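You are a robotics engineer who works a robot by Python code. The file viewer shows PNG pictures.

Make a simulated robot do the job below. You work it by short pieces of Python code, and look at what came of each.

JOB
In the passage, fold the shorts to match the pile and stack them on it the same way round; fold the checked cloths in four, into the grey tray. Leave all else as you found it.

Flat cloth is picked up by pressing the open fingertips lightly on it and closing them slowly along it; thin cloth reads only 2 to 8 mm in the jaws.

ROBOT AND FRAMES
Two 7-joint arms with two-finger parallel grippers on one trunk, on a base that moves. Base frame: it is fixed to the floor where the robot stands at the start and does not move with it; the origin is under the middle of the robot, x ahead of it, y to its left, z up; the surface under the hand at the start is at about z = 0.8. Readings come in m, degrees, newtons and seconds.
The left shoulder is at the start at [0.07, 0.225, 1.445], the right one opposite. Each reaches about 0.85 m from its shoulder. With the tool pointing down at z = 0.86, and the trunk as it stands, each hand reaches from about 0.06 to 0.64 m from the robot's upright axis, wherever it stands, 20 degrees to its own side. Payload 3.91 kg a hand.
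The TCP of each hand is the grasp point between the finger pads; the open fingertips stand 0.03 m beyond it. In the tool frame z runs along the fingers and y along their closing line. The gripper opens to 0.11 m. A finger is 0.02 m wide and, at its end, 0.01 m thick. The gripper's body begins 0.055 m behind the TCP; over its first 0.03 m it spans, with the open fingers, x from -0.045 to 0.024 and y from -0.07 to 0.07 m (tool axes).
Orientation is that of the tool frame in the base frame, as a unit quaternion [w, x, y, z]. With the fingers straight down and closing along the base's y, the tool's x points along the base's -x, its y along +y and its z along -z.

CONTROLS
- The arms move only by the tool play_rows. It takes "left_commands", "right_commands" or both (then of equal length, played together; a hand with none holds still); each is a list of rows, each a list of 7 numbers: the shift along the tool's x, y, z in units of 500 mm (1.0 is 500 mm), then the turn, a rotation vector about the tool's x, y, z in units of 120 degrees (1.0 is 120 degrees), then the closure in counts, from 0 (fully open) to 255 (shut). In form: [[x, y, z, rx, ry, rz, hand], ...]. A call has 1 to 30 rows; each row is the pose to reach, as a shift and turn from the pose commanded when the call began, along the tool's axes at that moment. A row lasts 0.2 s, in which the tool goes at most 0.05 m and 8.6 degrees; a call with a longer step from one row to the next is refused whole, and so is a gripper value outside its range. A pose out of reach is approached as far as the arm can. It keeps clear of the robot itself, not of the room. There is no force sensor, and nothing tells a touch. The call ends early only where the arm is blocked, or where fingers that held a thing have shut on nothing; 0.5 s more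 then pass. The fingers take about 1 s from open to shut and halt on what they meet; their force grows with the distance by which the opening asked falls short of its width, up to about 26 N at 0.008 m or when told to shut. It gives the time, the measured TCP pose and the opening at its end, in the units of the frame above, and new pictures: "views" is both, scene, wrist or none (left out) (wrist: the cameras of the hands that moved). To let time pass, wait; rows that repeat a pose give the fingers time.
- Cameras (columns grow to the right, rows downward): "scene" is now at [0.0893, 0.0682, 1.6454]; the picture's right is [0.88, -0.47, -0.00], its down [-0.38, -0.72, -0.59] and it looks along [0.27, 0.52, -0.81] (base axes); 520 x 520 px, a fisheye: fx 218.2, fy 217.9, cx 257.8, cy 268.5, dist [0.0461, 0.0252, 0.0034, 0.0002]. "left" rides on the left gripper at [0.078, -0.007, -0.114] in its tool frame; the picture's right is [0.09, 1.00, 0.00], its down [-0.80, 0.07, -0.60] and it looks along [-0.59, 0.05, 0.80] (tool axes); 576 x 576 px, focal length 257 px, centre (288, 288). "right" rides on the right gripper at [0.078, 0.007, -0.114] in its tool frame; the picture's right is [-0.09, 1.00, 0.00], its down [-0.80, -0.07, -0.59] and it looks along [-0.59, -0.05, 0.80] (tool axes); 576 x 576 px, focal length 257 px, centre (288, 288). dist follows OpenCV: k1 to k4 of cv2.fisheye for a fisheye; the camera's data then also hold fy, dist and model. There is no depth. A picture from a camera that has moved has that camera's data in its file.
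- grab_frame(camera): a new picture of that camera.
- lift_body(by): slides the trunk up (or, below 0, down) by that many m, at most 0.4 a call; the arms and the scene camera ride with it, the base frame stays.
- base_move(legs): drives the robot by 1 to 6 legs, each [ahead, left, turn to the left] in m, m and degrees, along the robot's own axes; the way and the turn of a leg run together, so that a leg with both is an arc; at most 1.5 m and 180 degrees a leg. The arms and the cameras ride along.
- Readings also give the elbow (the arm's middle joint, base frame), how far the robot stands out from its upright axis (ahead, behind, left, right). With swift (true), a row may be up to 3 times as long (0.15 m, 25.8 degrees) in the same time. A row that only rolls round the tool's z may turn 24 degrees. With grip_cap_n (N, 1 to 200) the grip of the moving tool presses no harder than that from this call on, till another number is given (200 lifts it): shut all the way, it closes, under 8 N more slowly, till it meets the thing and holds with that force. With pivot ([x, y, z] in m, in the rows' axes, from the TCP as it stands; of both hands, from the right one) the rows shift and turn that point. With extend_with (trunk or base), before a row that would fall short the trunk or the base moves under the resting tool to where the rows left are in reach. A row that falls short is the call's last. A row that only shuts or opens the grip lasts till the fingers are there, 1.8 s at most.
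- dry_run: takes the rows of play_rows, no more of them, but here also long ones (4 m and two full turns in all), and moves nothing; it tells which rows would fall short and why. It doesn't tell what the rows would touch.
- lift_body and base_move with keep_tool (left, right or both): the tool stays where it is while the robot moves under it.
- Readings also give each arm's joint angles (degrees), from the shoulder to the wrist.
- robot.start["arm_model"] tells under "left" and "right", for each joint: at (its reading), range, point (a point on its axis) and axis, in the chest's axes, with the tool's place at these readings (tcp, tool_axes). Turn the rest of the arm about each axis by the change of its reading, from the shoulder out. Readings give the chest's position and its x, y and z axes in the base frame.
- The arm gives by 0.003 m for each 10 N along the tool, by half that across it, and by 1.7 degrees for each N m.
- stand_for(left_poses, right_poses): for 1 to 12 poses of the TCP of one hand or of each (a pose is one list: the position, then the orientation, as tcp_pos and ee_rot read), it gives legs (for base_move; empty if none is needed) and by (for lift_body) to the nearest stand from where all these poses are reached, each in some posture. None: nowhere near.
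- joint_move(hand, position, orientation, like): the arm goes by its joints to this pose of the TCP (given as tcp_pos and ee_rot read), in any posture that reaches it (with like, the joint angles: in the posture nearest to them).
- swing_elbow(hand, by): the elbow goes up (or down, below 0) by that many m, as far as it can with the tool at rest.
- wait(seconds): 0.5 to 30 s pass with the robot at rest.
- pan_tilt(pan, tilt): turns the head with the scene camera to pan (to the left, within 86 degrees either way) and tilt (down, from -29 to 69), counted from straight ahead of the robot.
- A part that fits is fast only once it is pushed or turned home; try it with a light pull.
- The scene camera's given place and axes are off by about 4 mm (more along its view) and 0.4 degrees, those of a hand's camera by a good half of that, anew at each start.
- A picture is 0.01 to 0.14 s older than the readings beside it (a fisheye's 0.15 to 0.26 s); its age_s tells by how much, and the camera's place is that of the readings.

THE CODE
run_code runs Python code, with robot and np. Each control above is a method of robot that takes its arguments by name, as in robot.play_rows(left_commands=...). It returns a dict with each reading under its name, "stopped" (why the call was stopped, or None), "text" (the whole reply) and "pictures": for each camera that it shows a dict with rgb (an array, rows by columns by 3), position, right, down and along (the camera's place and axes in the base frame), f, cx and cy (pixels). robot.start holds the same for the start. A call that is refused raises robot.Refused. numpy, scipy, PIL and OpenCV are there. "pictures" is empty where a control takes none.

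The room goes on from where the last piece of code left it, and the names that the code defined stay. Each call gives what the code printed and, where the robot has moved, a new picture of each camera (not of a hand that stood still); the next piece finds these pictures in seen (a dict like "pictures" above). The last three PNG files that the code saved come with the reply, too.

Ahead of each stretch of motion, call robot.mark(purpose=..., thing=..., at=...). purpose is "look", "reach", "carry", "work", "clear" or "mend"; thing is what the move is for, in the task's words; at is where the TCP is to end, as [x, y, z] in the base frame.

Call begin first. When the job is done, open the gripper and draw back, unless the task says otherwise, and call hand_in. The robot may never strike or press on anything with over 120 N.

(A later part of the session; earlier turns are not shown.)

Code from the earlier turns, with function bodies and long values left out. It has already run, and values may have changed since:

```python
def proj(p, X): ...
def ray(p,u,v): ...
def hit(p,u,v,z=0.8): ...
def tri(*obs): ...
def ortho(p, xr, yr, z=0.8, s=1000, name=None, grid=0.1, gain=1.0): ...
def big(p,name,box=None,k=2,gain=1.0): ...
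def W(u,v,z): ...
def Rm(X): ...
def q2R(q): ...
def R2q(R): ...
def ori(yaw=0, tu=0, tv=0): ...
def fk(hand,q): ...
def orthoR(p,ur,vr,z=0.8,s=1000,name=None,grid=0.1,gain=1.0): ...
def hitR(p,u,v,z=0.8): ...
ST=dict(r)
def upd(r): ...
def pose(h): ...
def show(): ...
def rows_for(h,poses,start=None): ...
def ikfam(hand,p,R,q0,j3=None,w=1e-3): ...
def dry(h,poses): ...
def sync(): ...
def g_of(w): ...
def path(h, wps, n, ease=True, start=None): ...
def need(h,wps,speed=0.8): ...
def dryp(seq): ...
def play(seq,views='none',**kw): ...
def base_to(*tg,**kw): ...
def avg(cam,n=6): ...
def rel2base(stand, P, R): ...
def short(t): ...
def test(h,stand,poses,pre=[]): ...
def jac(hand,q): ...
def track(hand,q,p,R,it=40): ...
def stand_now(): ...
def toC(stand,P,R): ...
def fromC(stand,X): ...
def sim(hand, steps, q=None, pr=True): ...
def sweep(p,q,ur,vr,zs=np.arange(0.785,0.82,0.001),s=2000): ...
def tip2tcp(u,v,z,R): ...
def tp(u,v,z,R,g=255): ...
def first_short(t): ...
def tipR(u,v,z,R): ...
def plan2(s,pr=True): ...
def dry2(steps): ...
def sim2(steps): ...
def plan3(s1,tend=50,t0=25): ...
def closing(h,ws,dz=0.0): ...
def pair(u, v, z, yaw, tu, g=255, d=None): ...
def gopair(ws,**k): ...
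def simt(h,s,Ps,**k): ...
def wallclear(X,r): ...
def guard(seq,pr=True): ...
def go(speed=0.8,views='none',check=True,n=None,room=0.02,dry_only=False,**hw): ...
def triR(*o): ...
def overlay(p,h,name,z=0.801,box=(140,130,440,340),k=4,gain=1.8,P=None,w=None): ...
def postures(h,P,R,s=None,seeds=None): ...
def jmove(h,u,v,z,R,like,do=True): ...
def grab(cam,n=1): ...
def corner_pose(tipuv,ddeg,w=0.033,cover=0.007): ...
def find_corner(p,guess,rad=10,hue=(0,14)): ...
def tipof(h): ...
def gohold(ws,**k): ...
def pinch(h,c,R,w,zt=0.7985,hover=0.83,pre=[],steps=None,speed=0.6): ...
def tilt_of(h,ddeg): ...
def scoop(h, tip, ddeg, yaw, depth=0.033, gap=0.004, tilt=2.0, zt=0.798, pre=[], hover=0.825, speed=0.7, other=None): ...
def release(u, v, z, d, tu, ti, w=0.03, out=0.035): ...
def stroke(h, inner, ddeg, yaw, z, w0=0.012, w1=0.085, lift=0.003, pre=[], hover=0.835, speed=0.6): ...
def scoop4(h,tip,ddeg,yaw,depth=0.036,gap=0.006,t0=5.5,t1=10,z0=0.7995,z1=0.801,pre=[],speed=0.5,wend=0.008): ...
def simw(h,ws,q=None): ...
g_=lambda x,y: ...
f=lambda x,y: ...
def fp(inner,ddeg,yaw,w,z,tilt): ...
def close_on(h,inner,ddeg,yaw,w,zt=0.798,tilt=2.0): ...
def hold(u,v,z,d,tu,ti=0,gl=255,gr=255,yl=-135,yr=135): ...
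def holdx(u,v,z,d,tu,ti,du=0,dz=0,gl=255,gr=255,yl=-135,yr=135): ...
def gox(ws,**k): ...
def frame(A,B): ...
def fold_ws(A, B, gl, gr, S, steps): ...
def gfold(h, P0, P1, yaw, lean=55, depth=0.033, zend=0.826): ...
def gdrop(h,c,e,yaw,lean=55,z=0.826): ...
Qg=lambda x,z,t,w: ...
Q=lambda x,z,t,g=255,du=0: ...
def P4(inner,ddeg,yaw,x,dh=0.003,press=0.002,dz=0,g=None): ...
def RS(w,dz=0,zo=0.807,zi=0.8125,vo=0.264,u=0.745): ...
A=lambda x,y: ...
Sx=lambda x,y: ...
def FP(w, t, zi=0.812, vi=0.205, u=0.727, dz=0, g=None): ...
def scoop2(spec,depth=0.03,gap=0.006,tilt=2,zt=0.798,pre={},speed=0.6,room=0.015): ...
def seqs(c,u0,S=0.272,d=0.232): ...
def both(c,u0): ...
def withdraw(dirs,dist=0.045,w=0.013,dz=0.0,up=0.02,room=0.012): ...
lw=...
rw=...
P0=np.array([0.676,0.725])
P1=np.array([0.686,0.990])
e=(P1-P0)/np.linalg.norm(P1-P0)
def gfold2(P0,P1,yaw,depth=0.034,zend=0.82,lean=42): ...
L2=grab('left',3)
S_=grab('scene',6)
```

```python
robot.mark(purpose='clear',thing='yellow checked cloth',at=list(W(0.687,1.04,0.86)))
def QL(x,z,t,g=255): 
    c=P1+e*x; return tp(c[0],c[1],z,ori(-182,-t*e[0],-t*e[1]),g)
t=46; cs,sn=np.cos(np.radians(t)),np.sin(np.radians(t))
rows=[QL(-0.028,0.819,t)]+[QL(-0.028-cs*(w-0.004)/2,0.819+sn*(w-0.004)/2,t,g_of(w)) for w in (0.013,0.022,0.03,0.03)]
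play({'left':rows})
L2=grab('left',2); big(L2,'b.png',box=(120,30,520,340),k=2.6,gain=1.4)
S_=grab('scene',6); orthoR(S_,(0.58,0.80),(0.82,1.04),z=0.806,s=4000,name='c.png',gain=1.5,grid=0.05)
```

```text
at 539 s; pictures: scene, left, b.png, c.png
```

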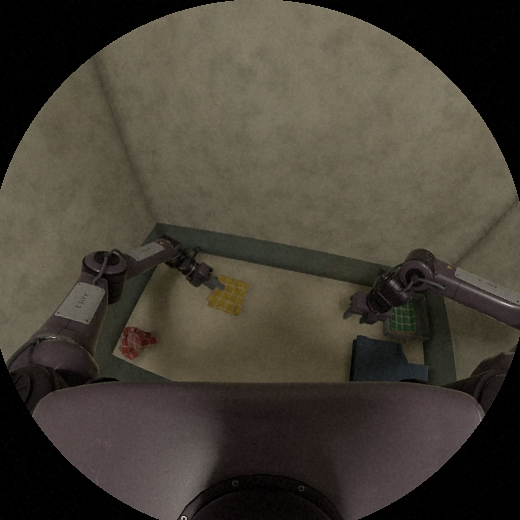

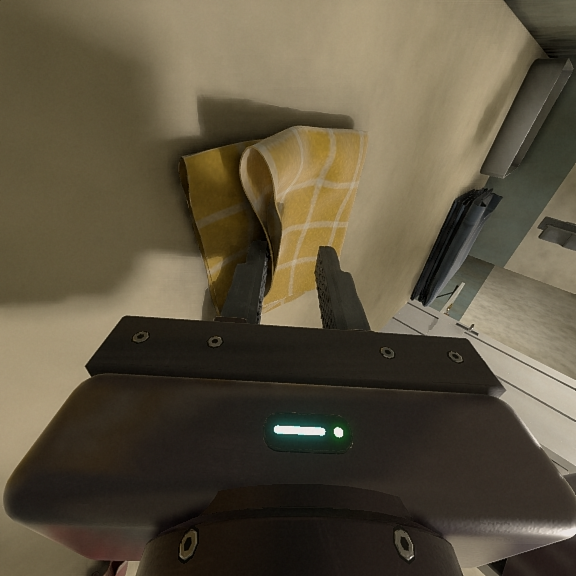

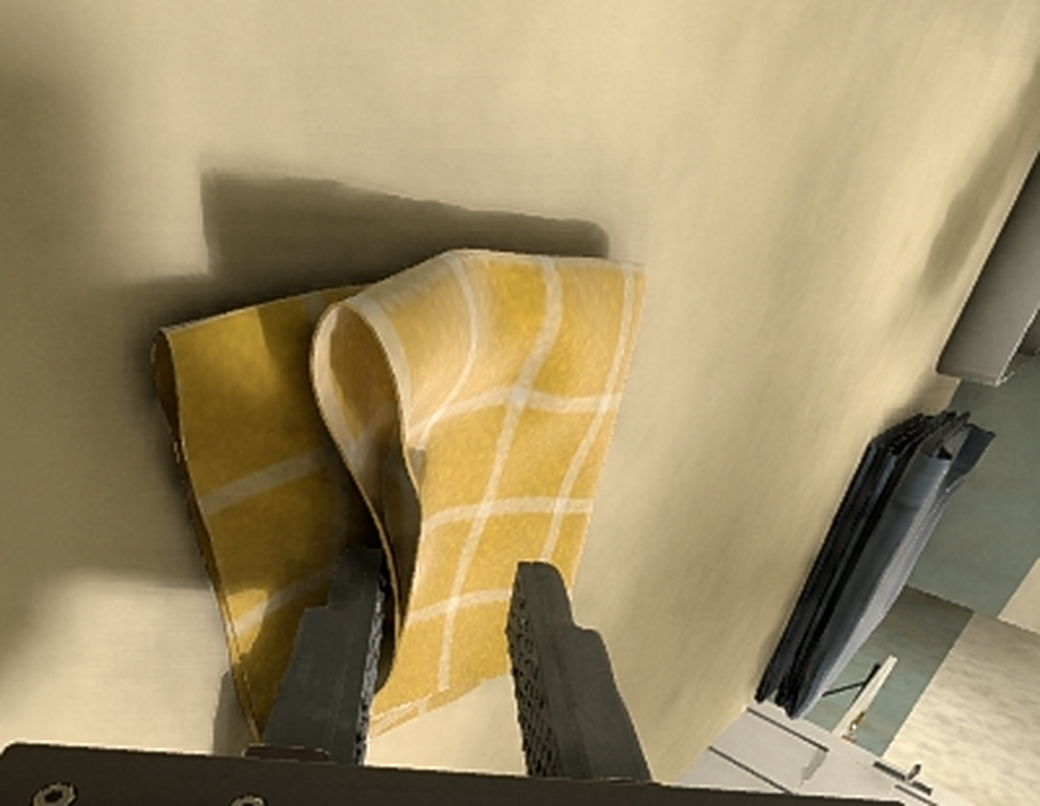

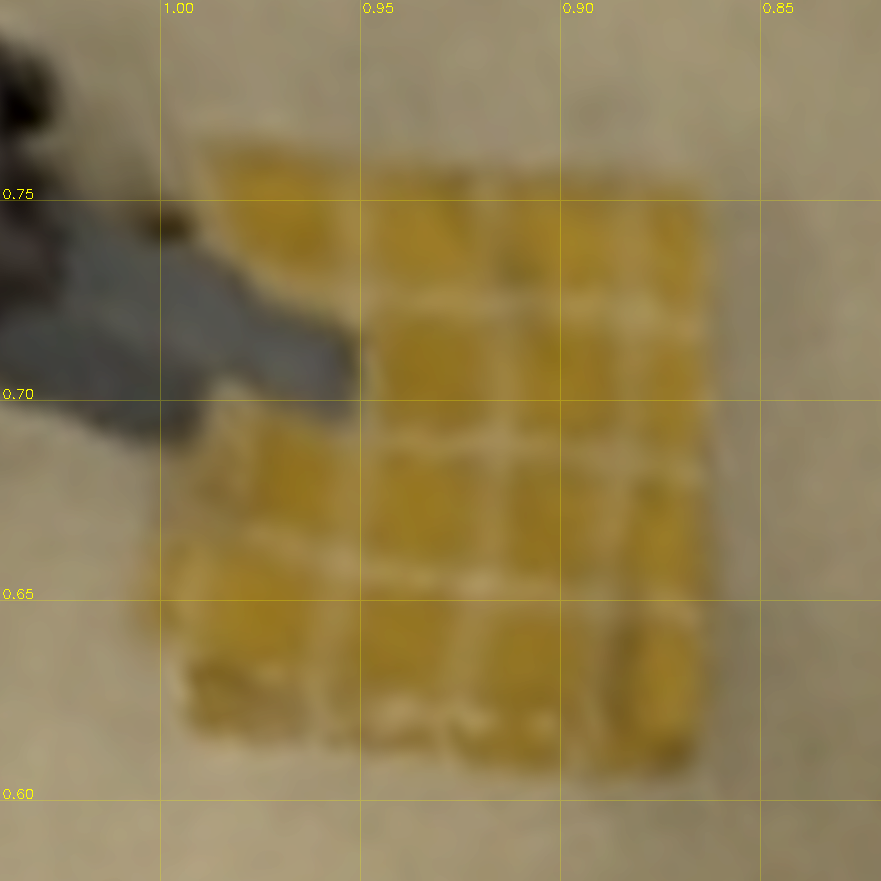

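```python
x0=-0.028-cs*0.013; z0=0.819+sn*0.013
rows=[QL(x0+dx,z0+dz,tt,g_of(0.03)) for dx,dz,tt in((0.008,-0.001,46),(0.02,-0.002,45),(0.034,-0.002,44),(0.048,0,42))]
play({'left':rows})
robot.mark(purpose='reach',thing='yellow checked cloth',at=list(W(0.68,0.878,0.89)))
lw=[QL(0.03,0.86,36,g_of(0.032)),tp(0.60,1.06,0.91,ori(-165,0,-10),g_of(0.036)),tp(0.47,1.11,0.925,ori(-140,0,4),g_of(0.036))]
rw=[tp(0.64,0.60,0.94,ori(178,2,6),g_of(0.046)),tp(0.67,0.76,0.90,ori(178,1,5),g_of(0.046)),tp(0.68,0.872,0.868,ori(178,0,4),g_of(0.046))]
go(left=lw,right=rw,speed=0.8,dry_only=True)
go(left=lw,right=rw,speed=0.8,room=0.012)
show(); R2=grab('right',3); orthoR(R2,(0.58,0.80),(0.82,1.04),z=0.806,s=4000,name='a.png',gain=1.4,grid=0.05); big(R2,'b.png',box=(20,30,420,340),k=2.6,gain=1.5)
LR2=grab('left',4); big(LR2,'c.png',k=1.9,gain=1.5)
```

```text
left least wall room 0.018 elbow row 12 end q [  89   73 -117  115  -66  -15  -24]
   right least wall room 0.071 elbow row 0 end q [  75   -6 -109   51  -64    0  -15]
every row is in reach
left room [0.4689 1.1087 0.9546] z [-0.    0.07 -1.  ] x [0.77 0.64 0.04] open 0.0344 elbow [0.25 1.22 1.34] [88.3, 73.7, -116.3, 116.1, -66.4, -16.2, -23.6]
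right room [0.6797 0.8703 0.898 ] z [ 0.    0.07 -1.  ] x [ 1.   -0.03  0.  ] open 0.0469 elbow [0.59 0.6  1.27] [74.9, -4.6, -107.5, 53.4, -64.0, -1.8, -14.7]
base [0.199 0.692] 13.8 chest z 1.3547 out [0.61, 0.26, 0.58, 0.28] stopped None t 544.1
at 544 s; pictures: scene, right, left, a.png, b.png, c.png
```

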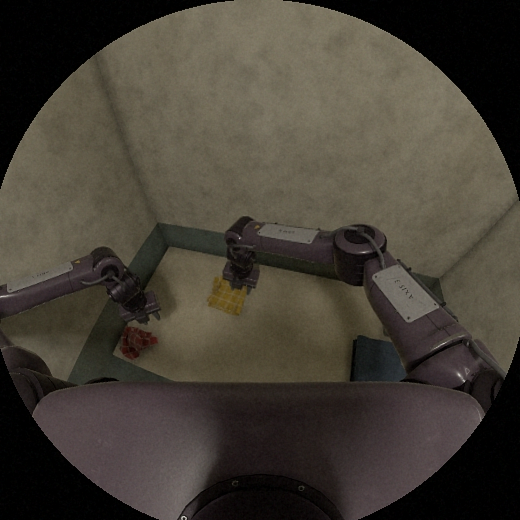

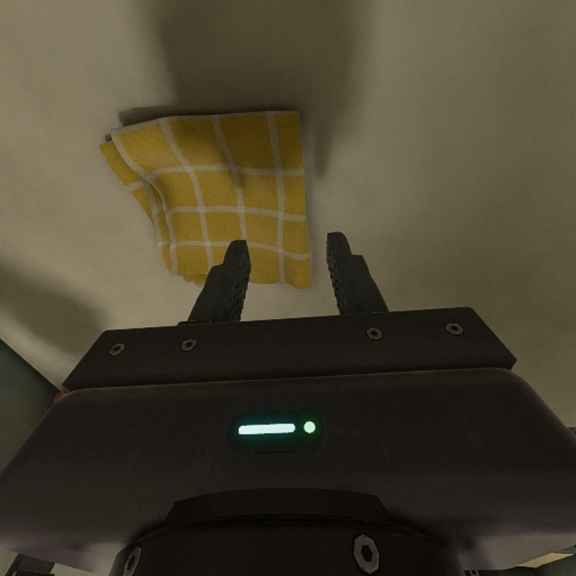

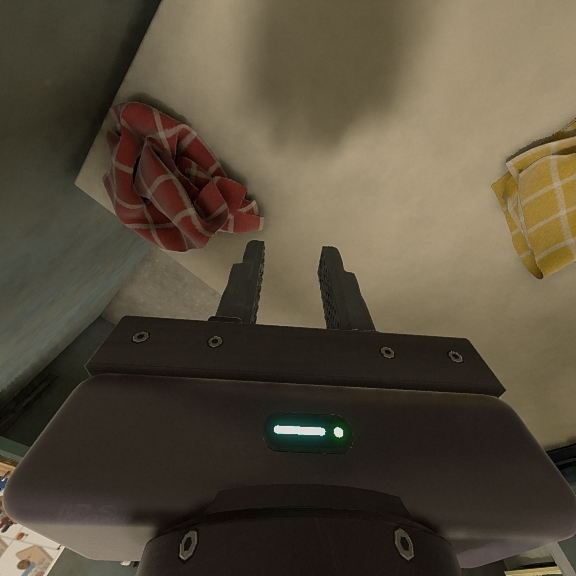

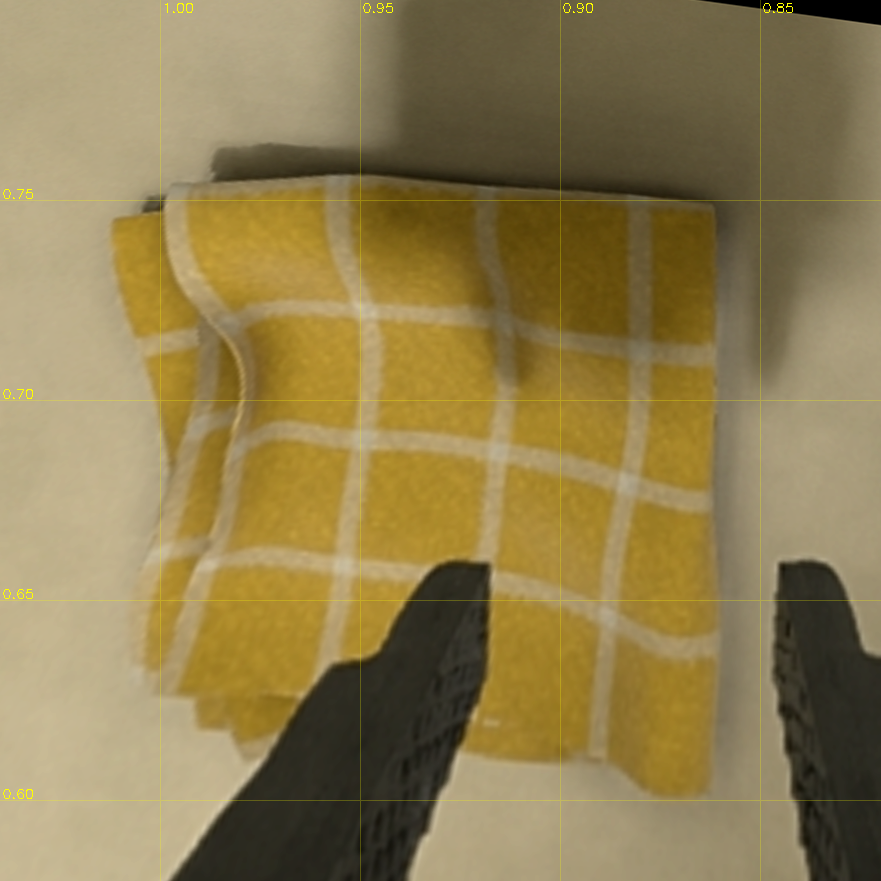

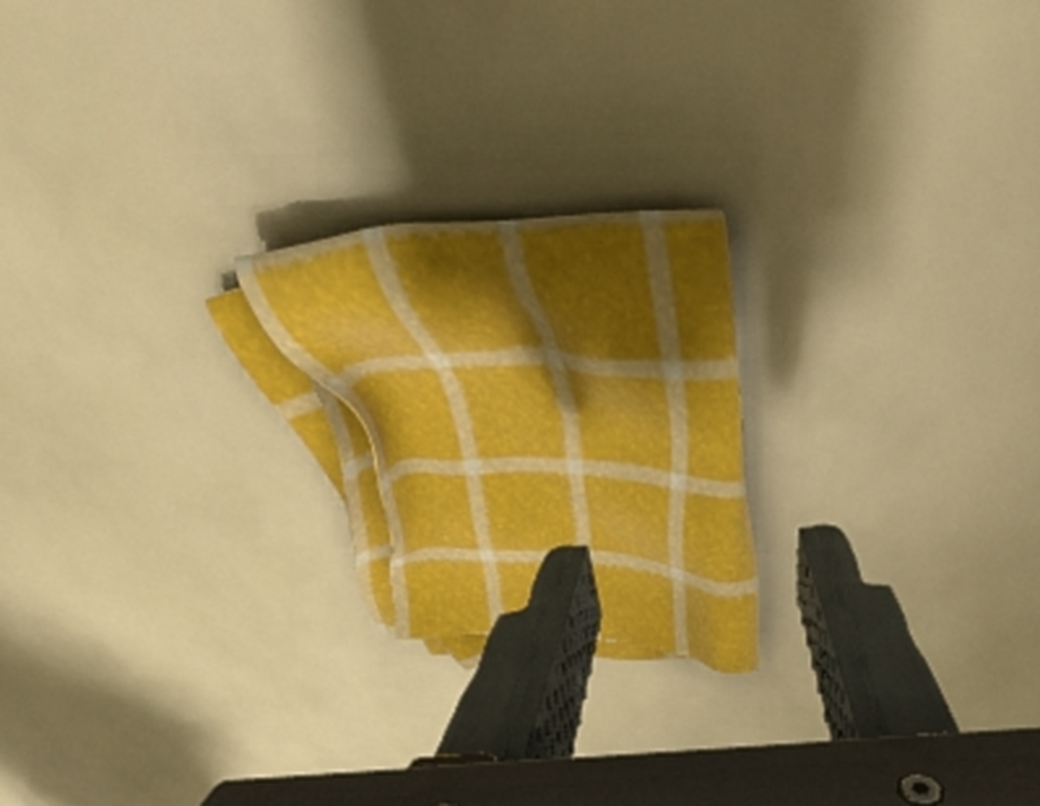

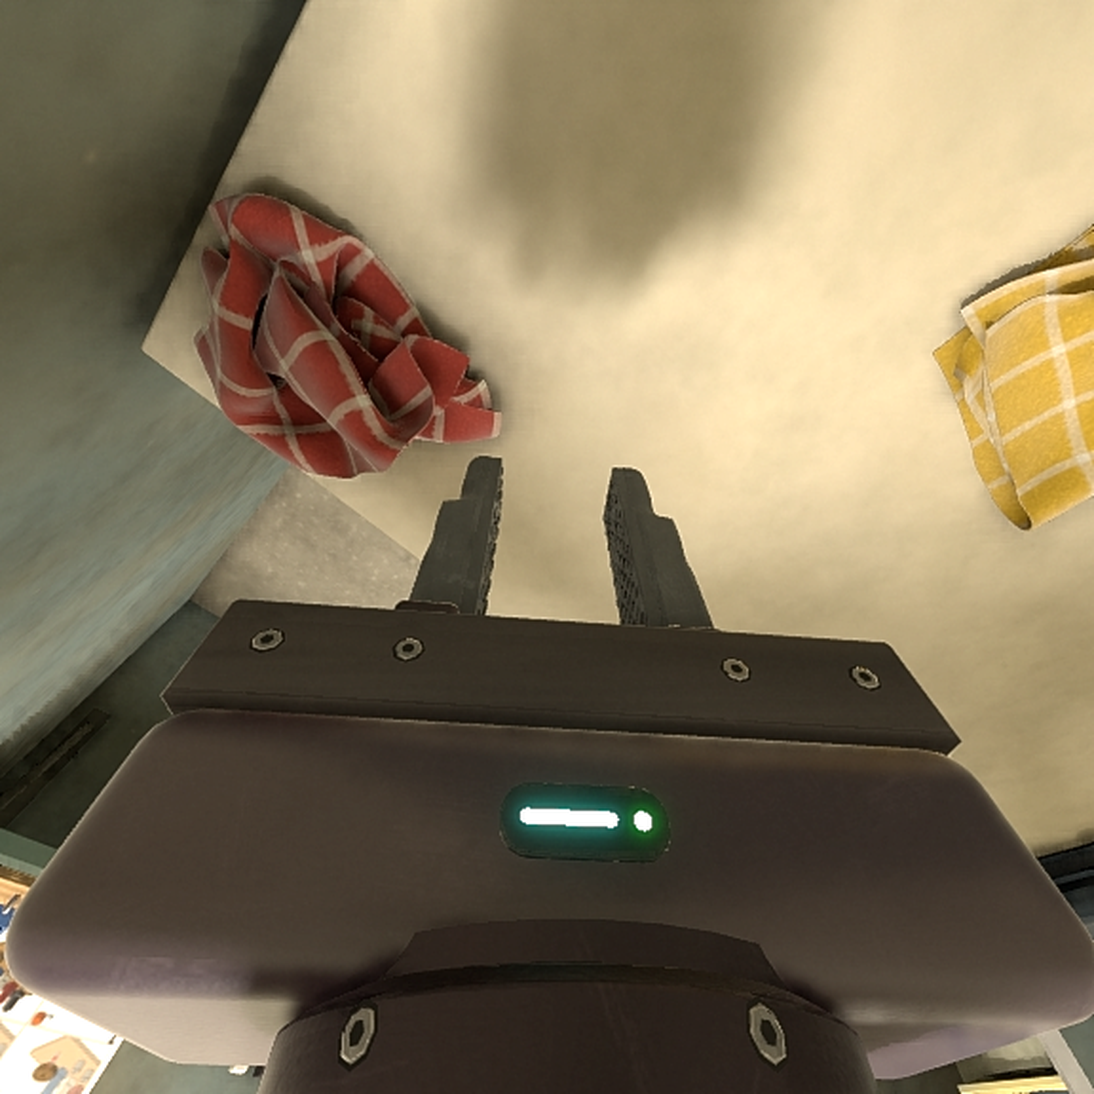

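```python
IN=np.array([0.682,0.889]); DD=88
robot.mark(purpose='reach',thing='yellow checked cloth',at=list(W(0.682,0.885,0.83)))
go(right=[P4(IN,DD,178,0.036,dz=0.033),P4(IN,DD,178,0.036)],speed=0.45)
print(tipof('right').round(4),tilt_of('right',DD)); a=grab('right')
play({'right':[P4(IN,DD,178,x) for x in np.linspace(0.036,0.0135,7)[1:]]+[P4(IN,DD,178,0.006,g=255)]*2})
print(tipof('right').round(4),ST['right_opening']); b=grab('right',2)
big(a,'a.png',box=(40,60,400,330),k=3,gain=1.6); big(b,'b.png',box=(40,60,400,330),k=3,gain=1.6)
```

```text
[0.6814 0.871  0.8017] 3.55
[0.6821 0.8867 0.8018] 0.0065
at 548 s; pictures: scene, right, a.png, b.png
```

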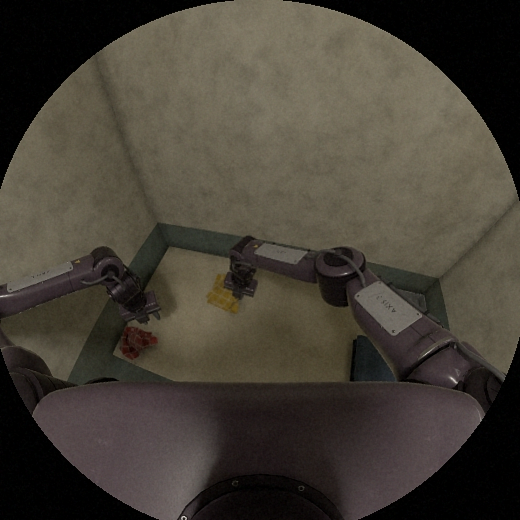

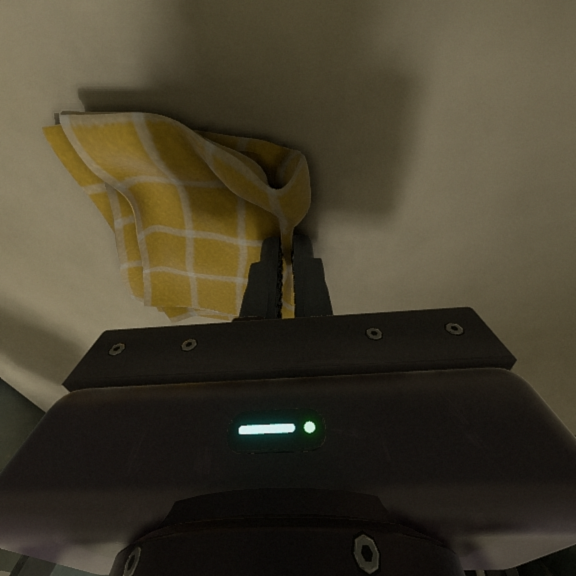

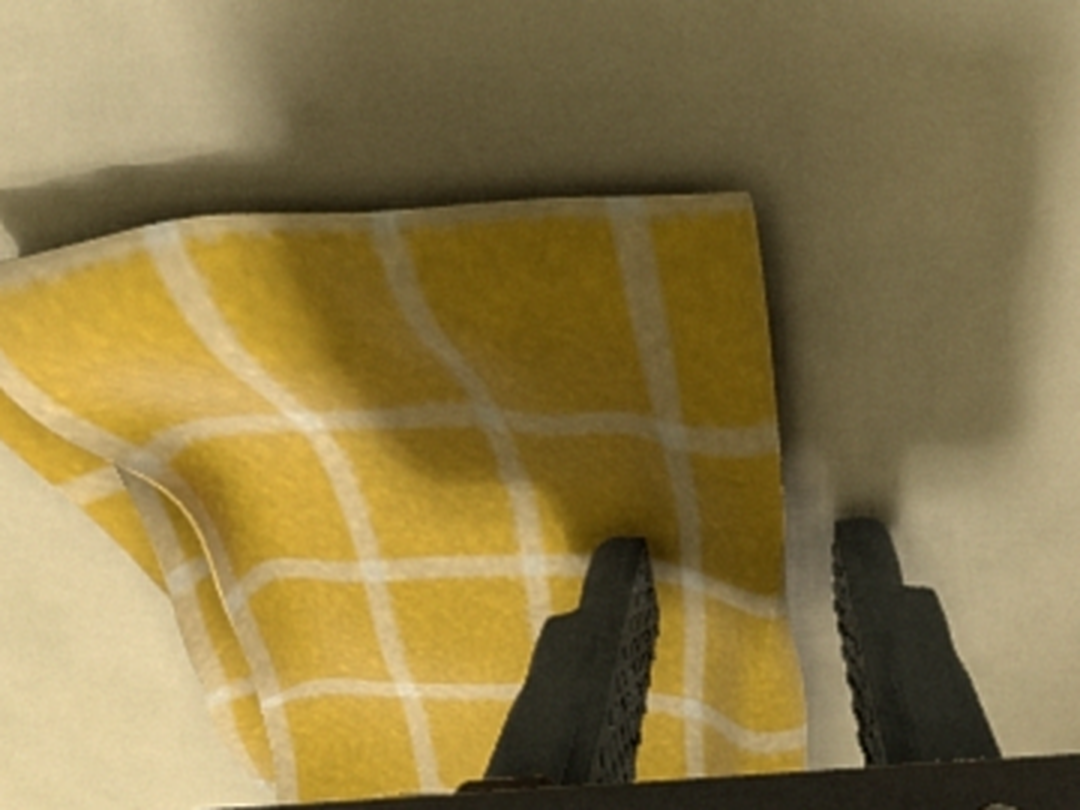

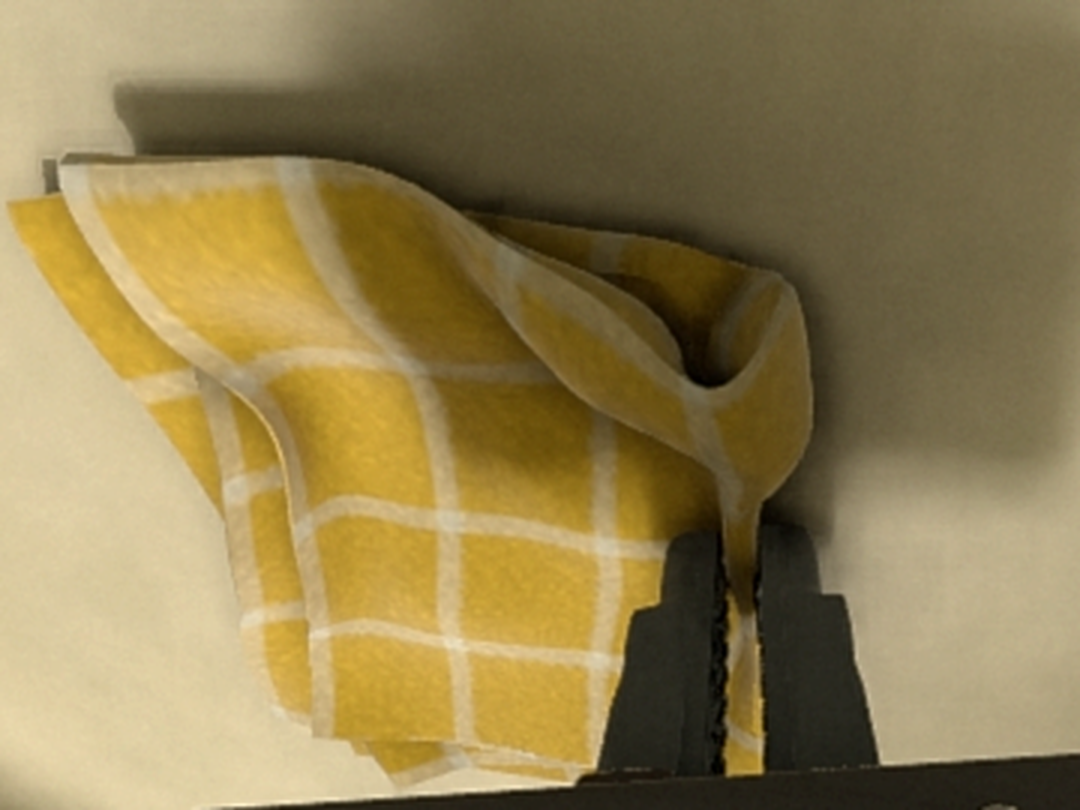

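```python
robot.mark(purpose='carry',thing='yellow checked cloth',at=list(W(0.735,0.38,0.975)))
wp=[tp(0.682,0.882,0.835,ori(178,0,7)),tp(0.686,0.85,0.89,ori(178,0,7)),tp(0.70,0.72,0.945,ori(179,2,6)),tp(0.725,0.52,0.955,ori(180,3,6)),tp(0.735,0.39,0.945,ori(180,3,6))]
go(right=wp,speed=0.7)
print(ST['right_opening']); show(); a=grab('right',2); big(a,'a.png',box=(100,30,560,340),k=2.4,gain=1.7)
S_=grab('scene',8); big(S_,'b.png',box=(340,260,440,345),k=10,gain=2.0)
```

```text
0.0047
left room [0.4693 1.1073 0.9547] z [-0.    0.07 -1.  ] x [0.77 0.64 0.05] open 0.0344 elbow [0.25 1.22 1.34] [88.3, 73.7, -116.3, 115.8, -66.3, -16.0, -23.8]
right room [0.7339 0.3871 0.9746] z [ 0.05  0.11 -0.99] x [ 1.   -0.    0.05] open 0.0047 elbow [0.48 0.23 1.34] [89.0, 74.8, -110.7, 93.4, -62.6, 2.1, -57.9]
base [0.199 0.692] 13.8 chest z 1.3541 out [0.54, 0.26, 0.58, 0.57] stopped None t 552.6
at 555 s; pictures: scene, right, a.png, b.png
```

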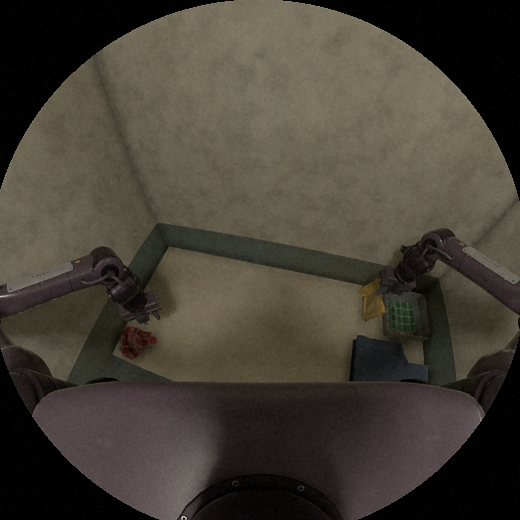

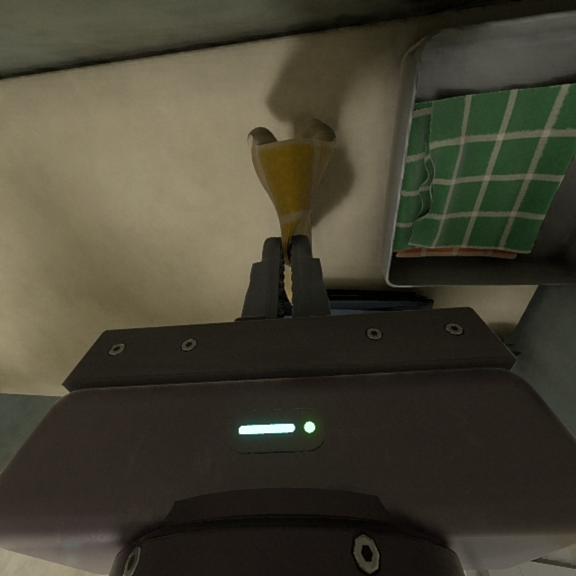

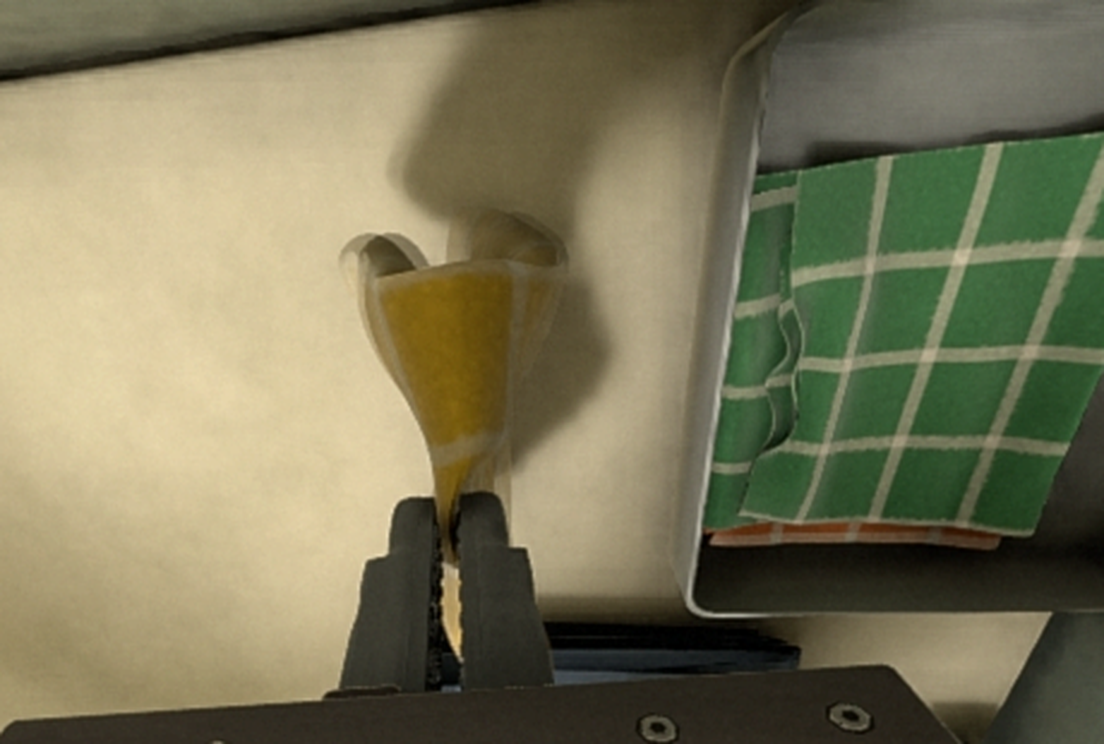

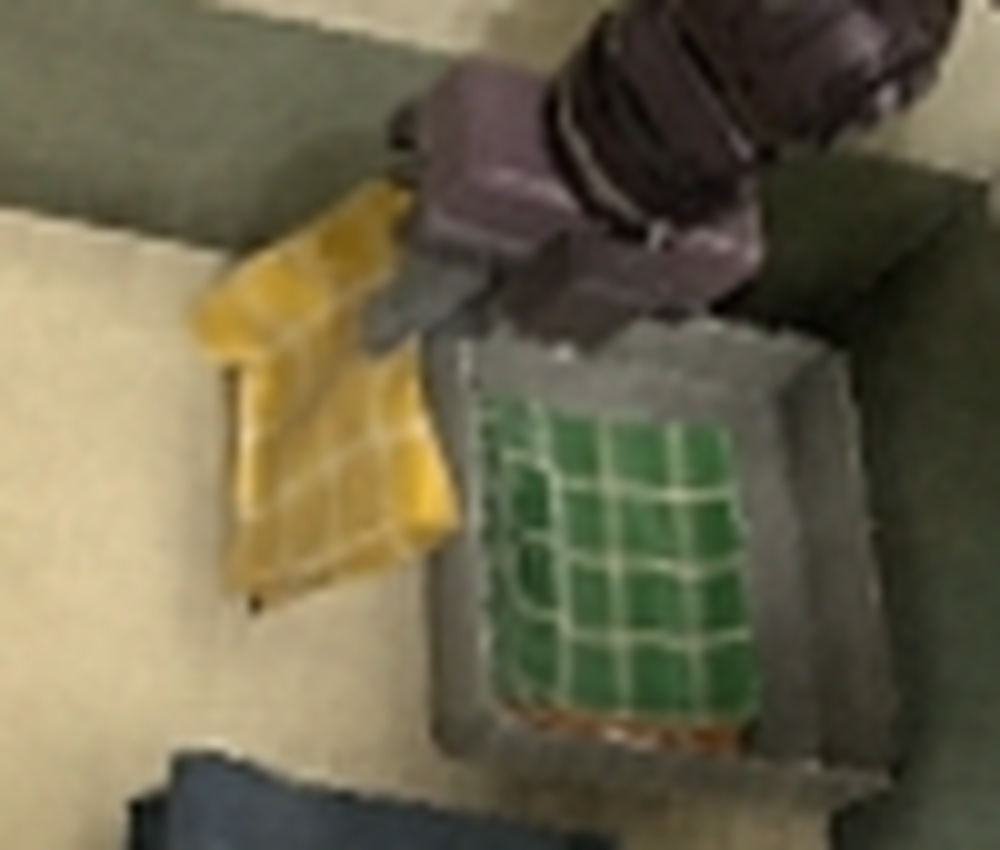

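```python
robot.mark(purpose='carry',thing='yellow checked cloth',at=list(W(0.735,0.20,0.86)))
u0=0.737
wp=[tp(u0,0.35,0.922,ori(180,3,7)),tp(u0,0.305,0.902,ori(180,3,7)),tp(u0,0.26,0.882,ori(180,3,4)),tp(u0,0.228,0.864,ori(180,3,-2)),tp(u0,0.208,0.848,ori(180,3,-6))]
go(right=wp,speed=0.4)
print(ST['right_opening']); a=grab('right',3); big(a,'a.png',box=(30,30,450,330),k=2.7,gain=2)
orthoR(a,(0.62,0.86),(0.10,0.32),z=0.822,s=4000,name='c.png',gain=1.9,grid=0.05)
S_=grab('scene',10); big(S_,'b.png',box=(370,270,440,345),k=14,gain=2.3)
```

```text
0.0046
at 558 s; pictures: scene, right, a.png, c.png, b.png
```

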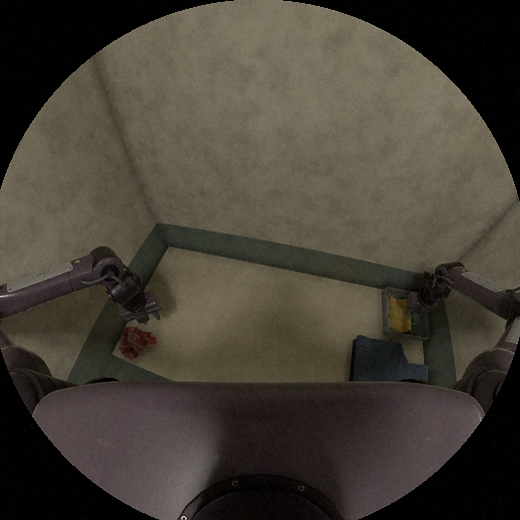

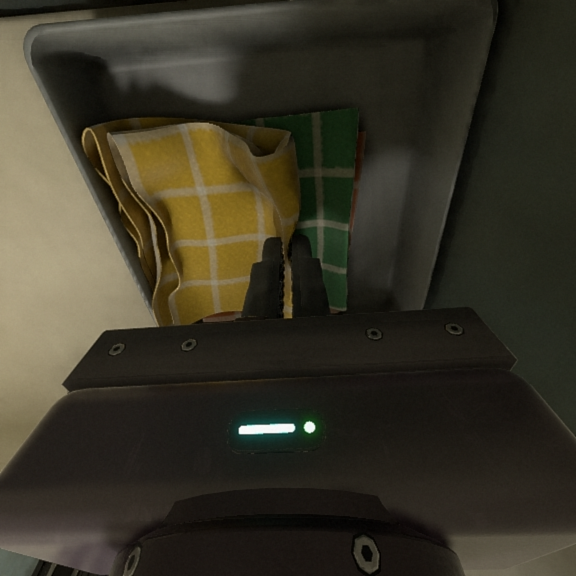

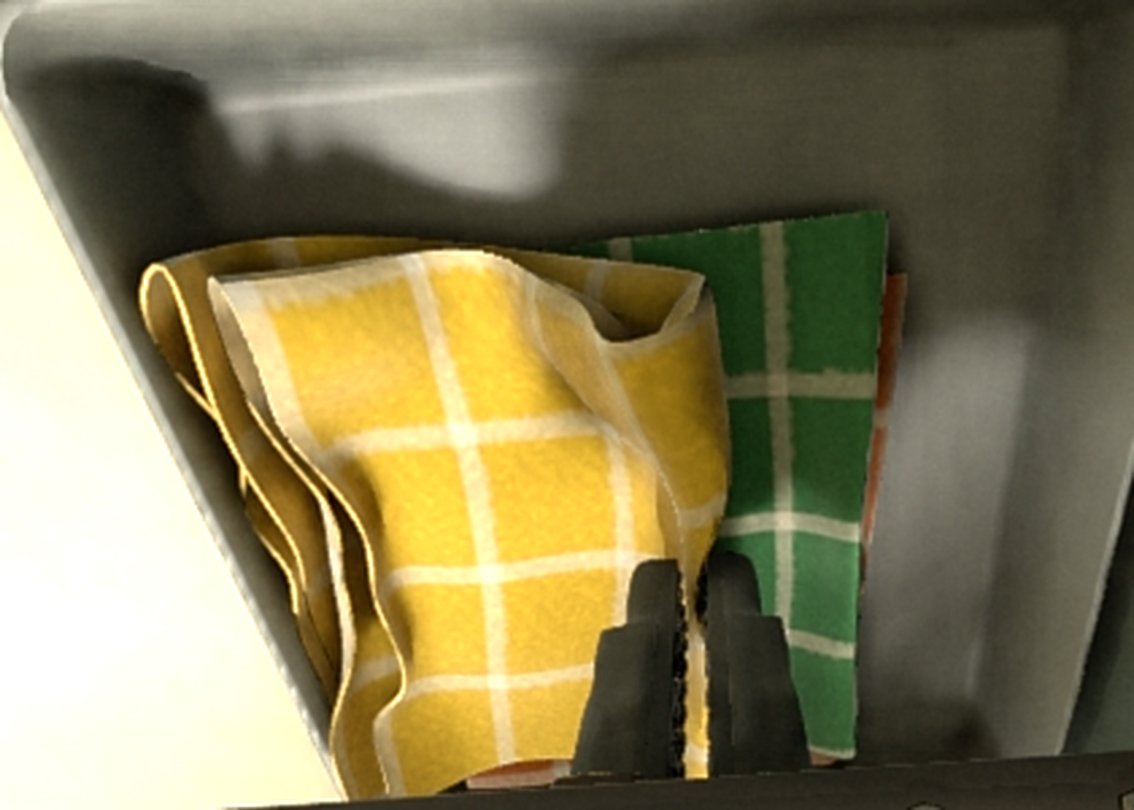

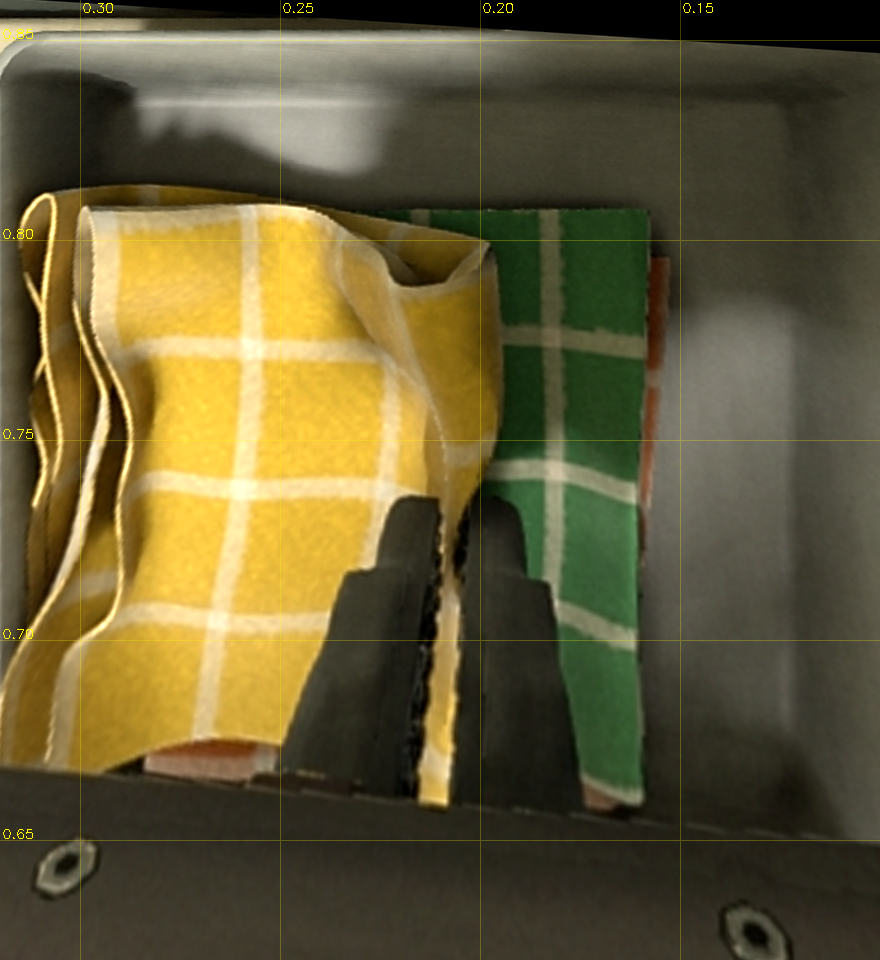

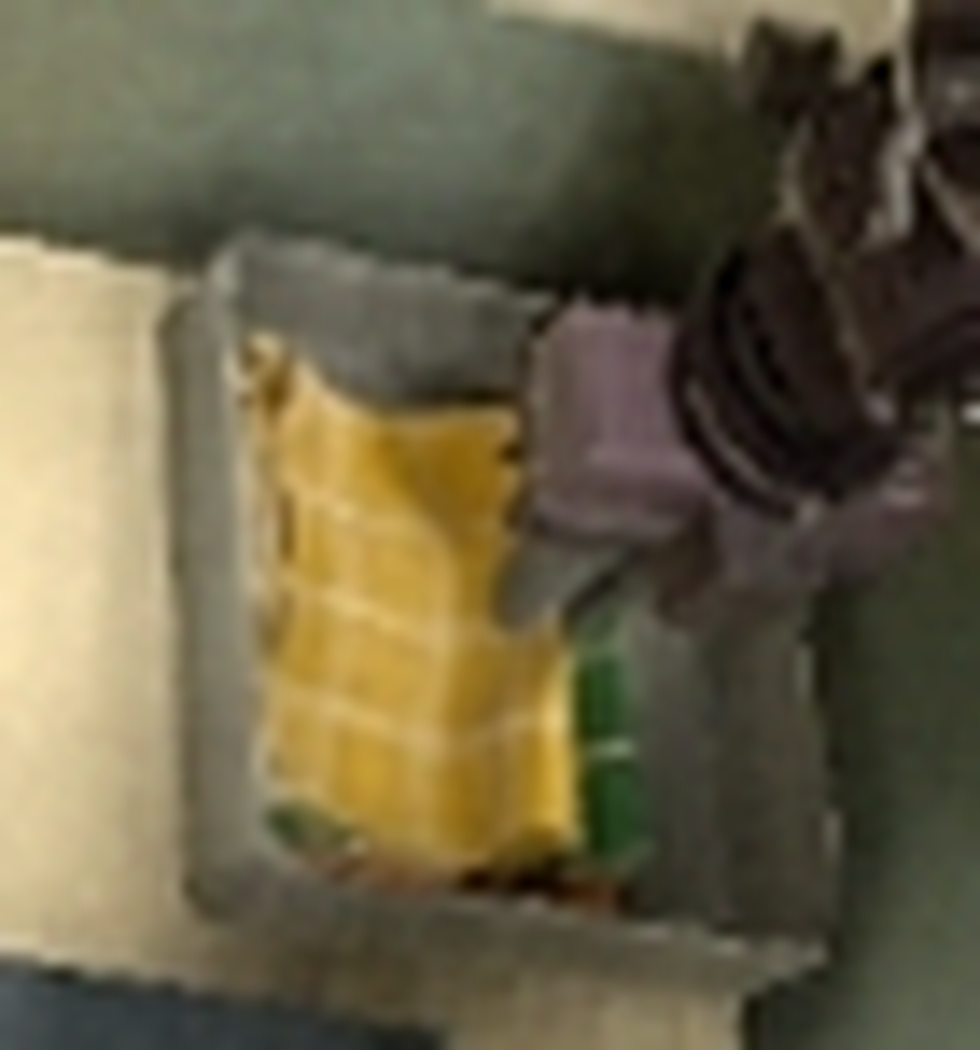

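```python
robot.mark(purpose='carry',thing='yellow checked cloth',at=list(W(0.737,0.187,0.86)))
go(right=[tp(u0,0.192,0.839,ori(180,3,-11)),tp(u0,0.179,0.83,ori(180,3,-15))],speed=0.25,room=0.012)
print(ST['right_opening'],tipof('right')); a=grab('right',3); big(a,'a.png',box=(0,30,420,330),k=2.7,gain=2)
orthoR(a,(0.62,0.86),(0.10,0.32),z=0.825,s=4000,name='c.png',gain=1.7,grid=0.05)
S_=grab('scene',10); big(S_,'b.png',box=(370,270,440,345),k=14,gain=2.3)
```

```text
0.0046 [0.73694428 0.17848323 0.8295709 ]
at 559 s; pictures: scene, right, a.png, c.png, b.png
```

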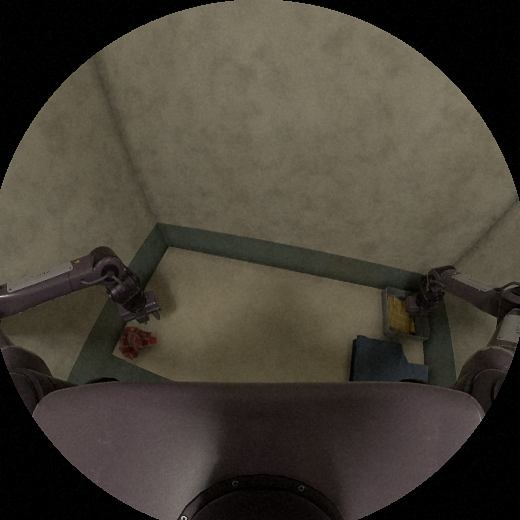

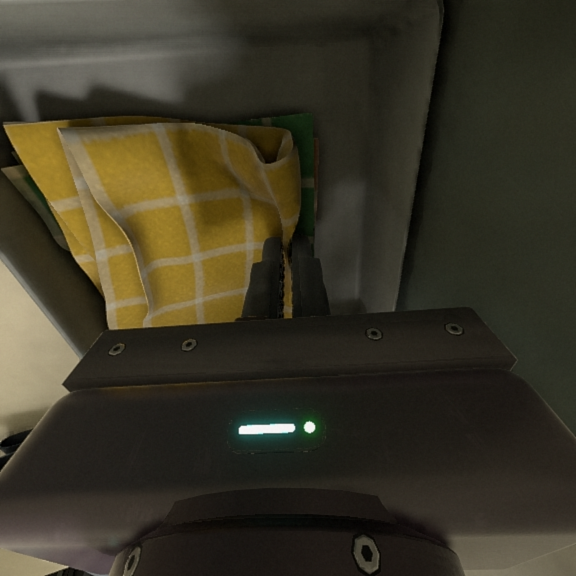

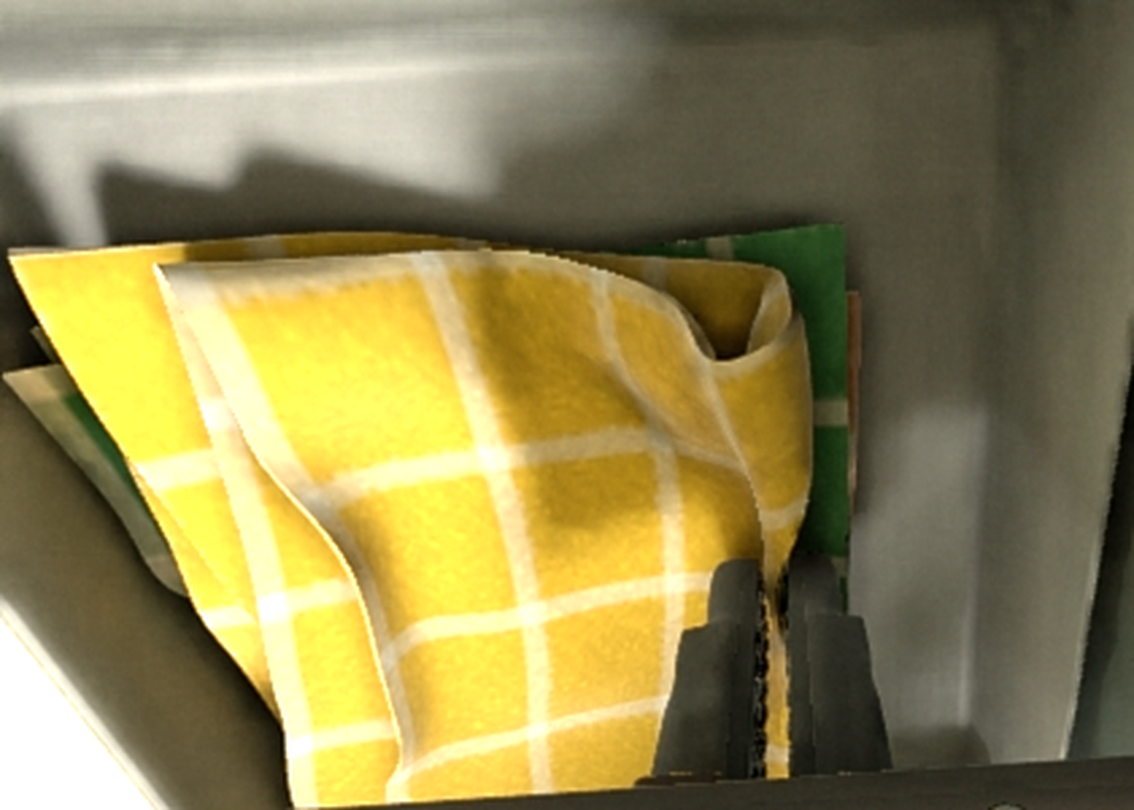

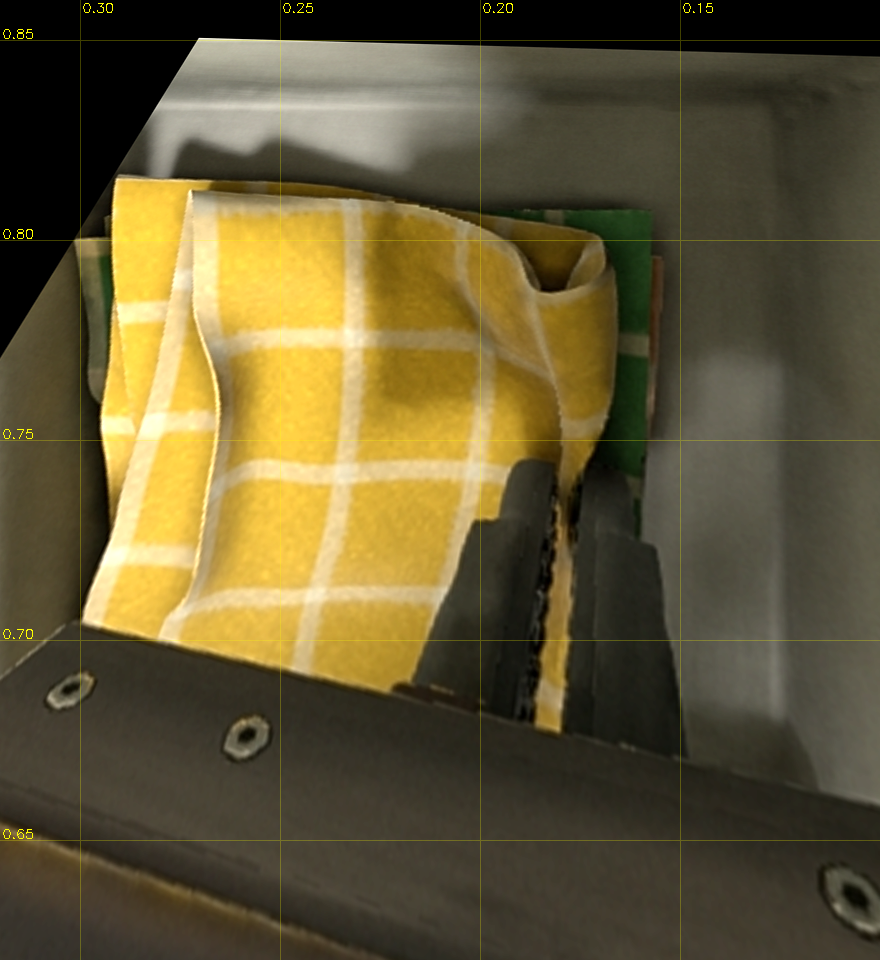

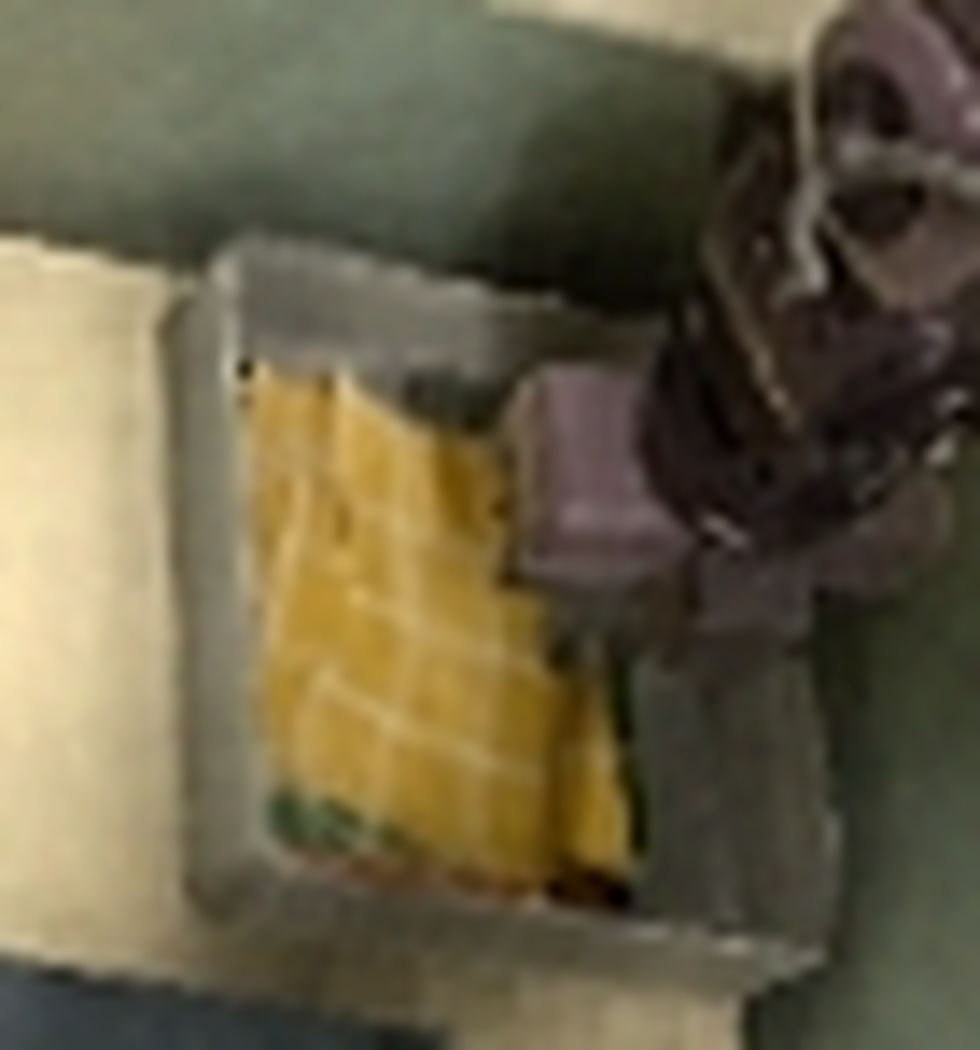

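```python
robot.mark(purpose='clear',thing='yellow checked cloth',at=list(W(0.73,0.25,0.95)))
O=ori(180,3,-18)
rows=[tp(u0,0.175,0.828,ori(180,3,-17)),tp(u0,0.170,0.827,O),tp(u0,0.171,0.828,O,g_of(0.013)),tp(u0,0.171,0.829,O,g_of(0.022)),tp(u0,0.171,0.831,O,g_of(0.024)),tp(u0,0.172,0.842,O,g_of(0.024)),tp(u0,0.176,0.86,ori(180,3,-17),g_of(0.024))]
print(short(dryp({'right':rows})),guard({'right':rows})); play({'right':rows})
go(right=[tp(u0,0.19,0.895,ori(180,3,-13),g_of(0.03)),tp(0.715,0.24,0.93,ori(175,0,-6),g_of(0.036))],speed=0.7,room=0.012)
a=grab('right',3); big(a,'a.png',box=(120,30,470,330),k=3,gain=1.8)
orthoR(a,(0.62,0.86),(0.10,0.32),z=0.825,s=4000,name='b.png',gain=1.7,grid=0.05)
S_=grab('scene',10); big(S_,'c.png',box=(370,270,440,345),k=14,gain=2.3)
```

```text
right least wall room 0.017 hand row 1 end q [  80   70 -122   67  -52   -6  -73]
every row is in reach 0.016516516940192447
at 563 s; pictures: scene, right, a.png, b.png, c.png
```

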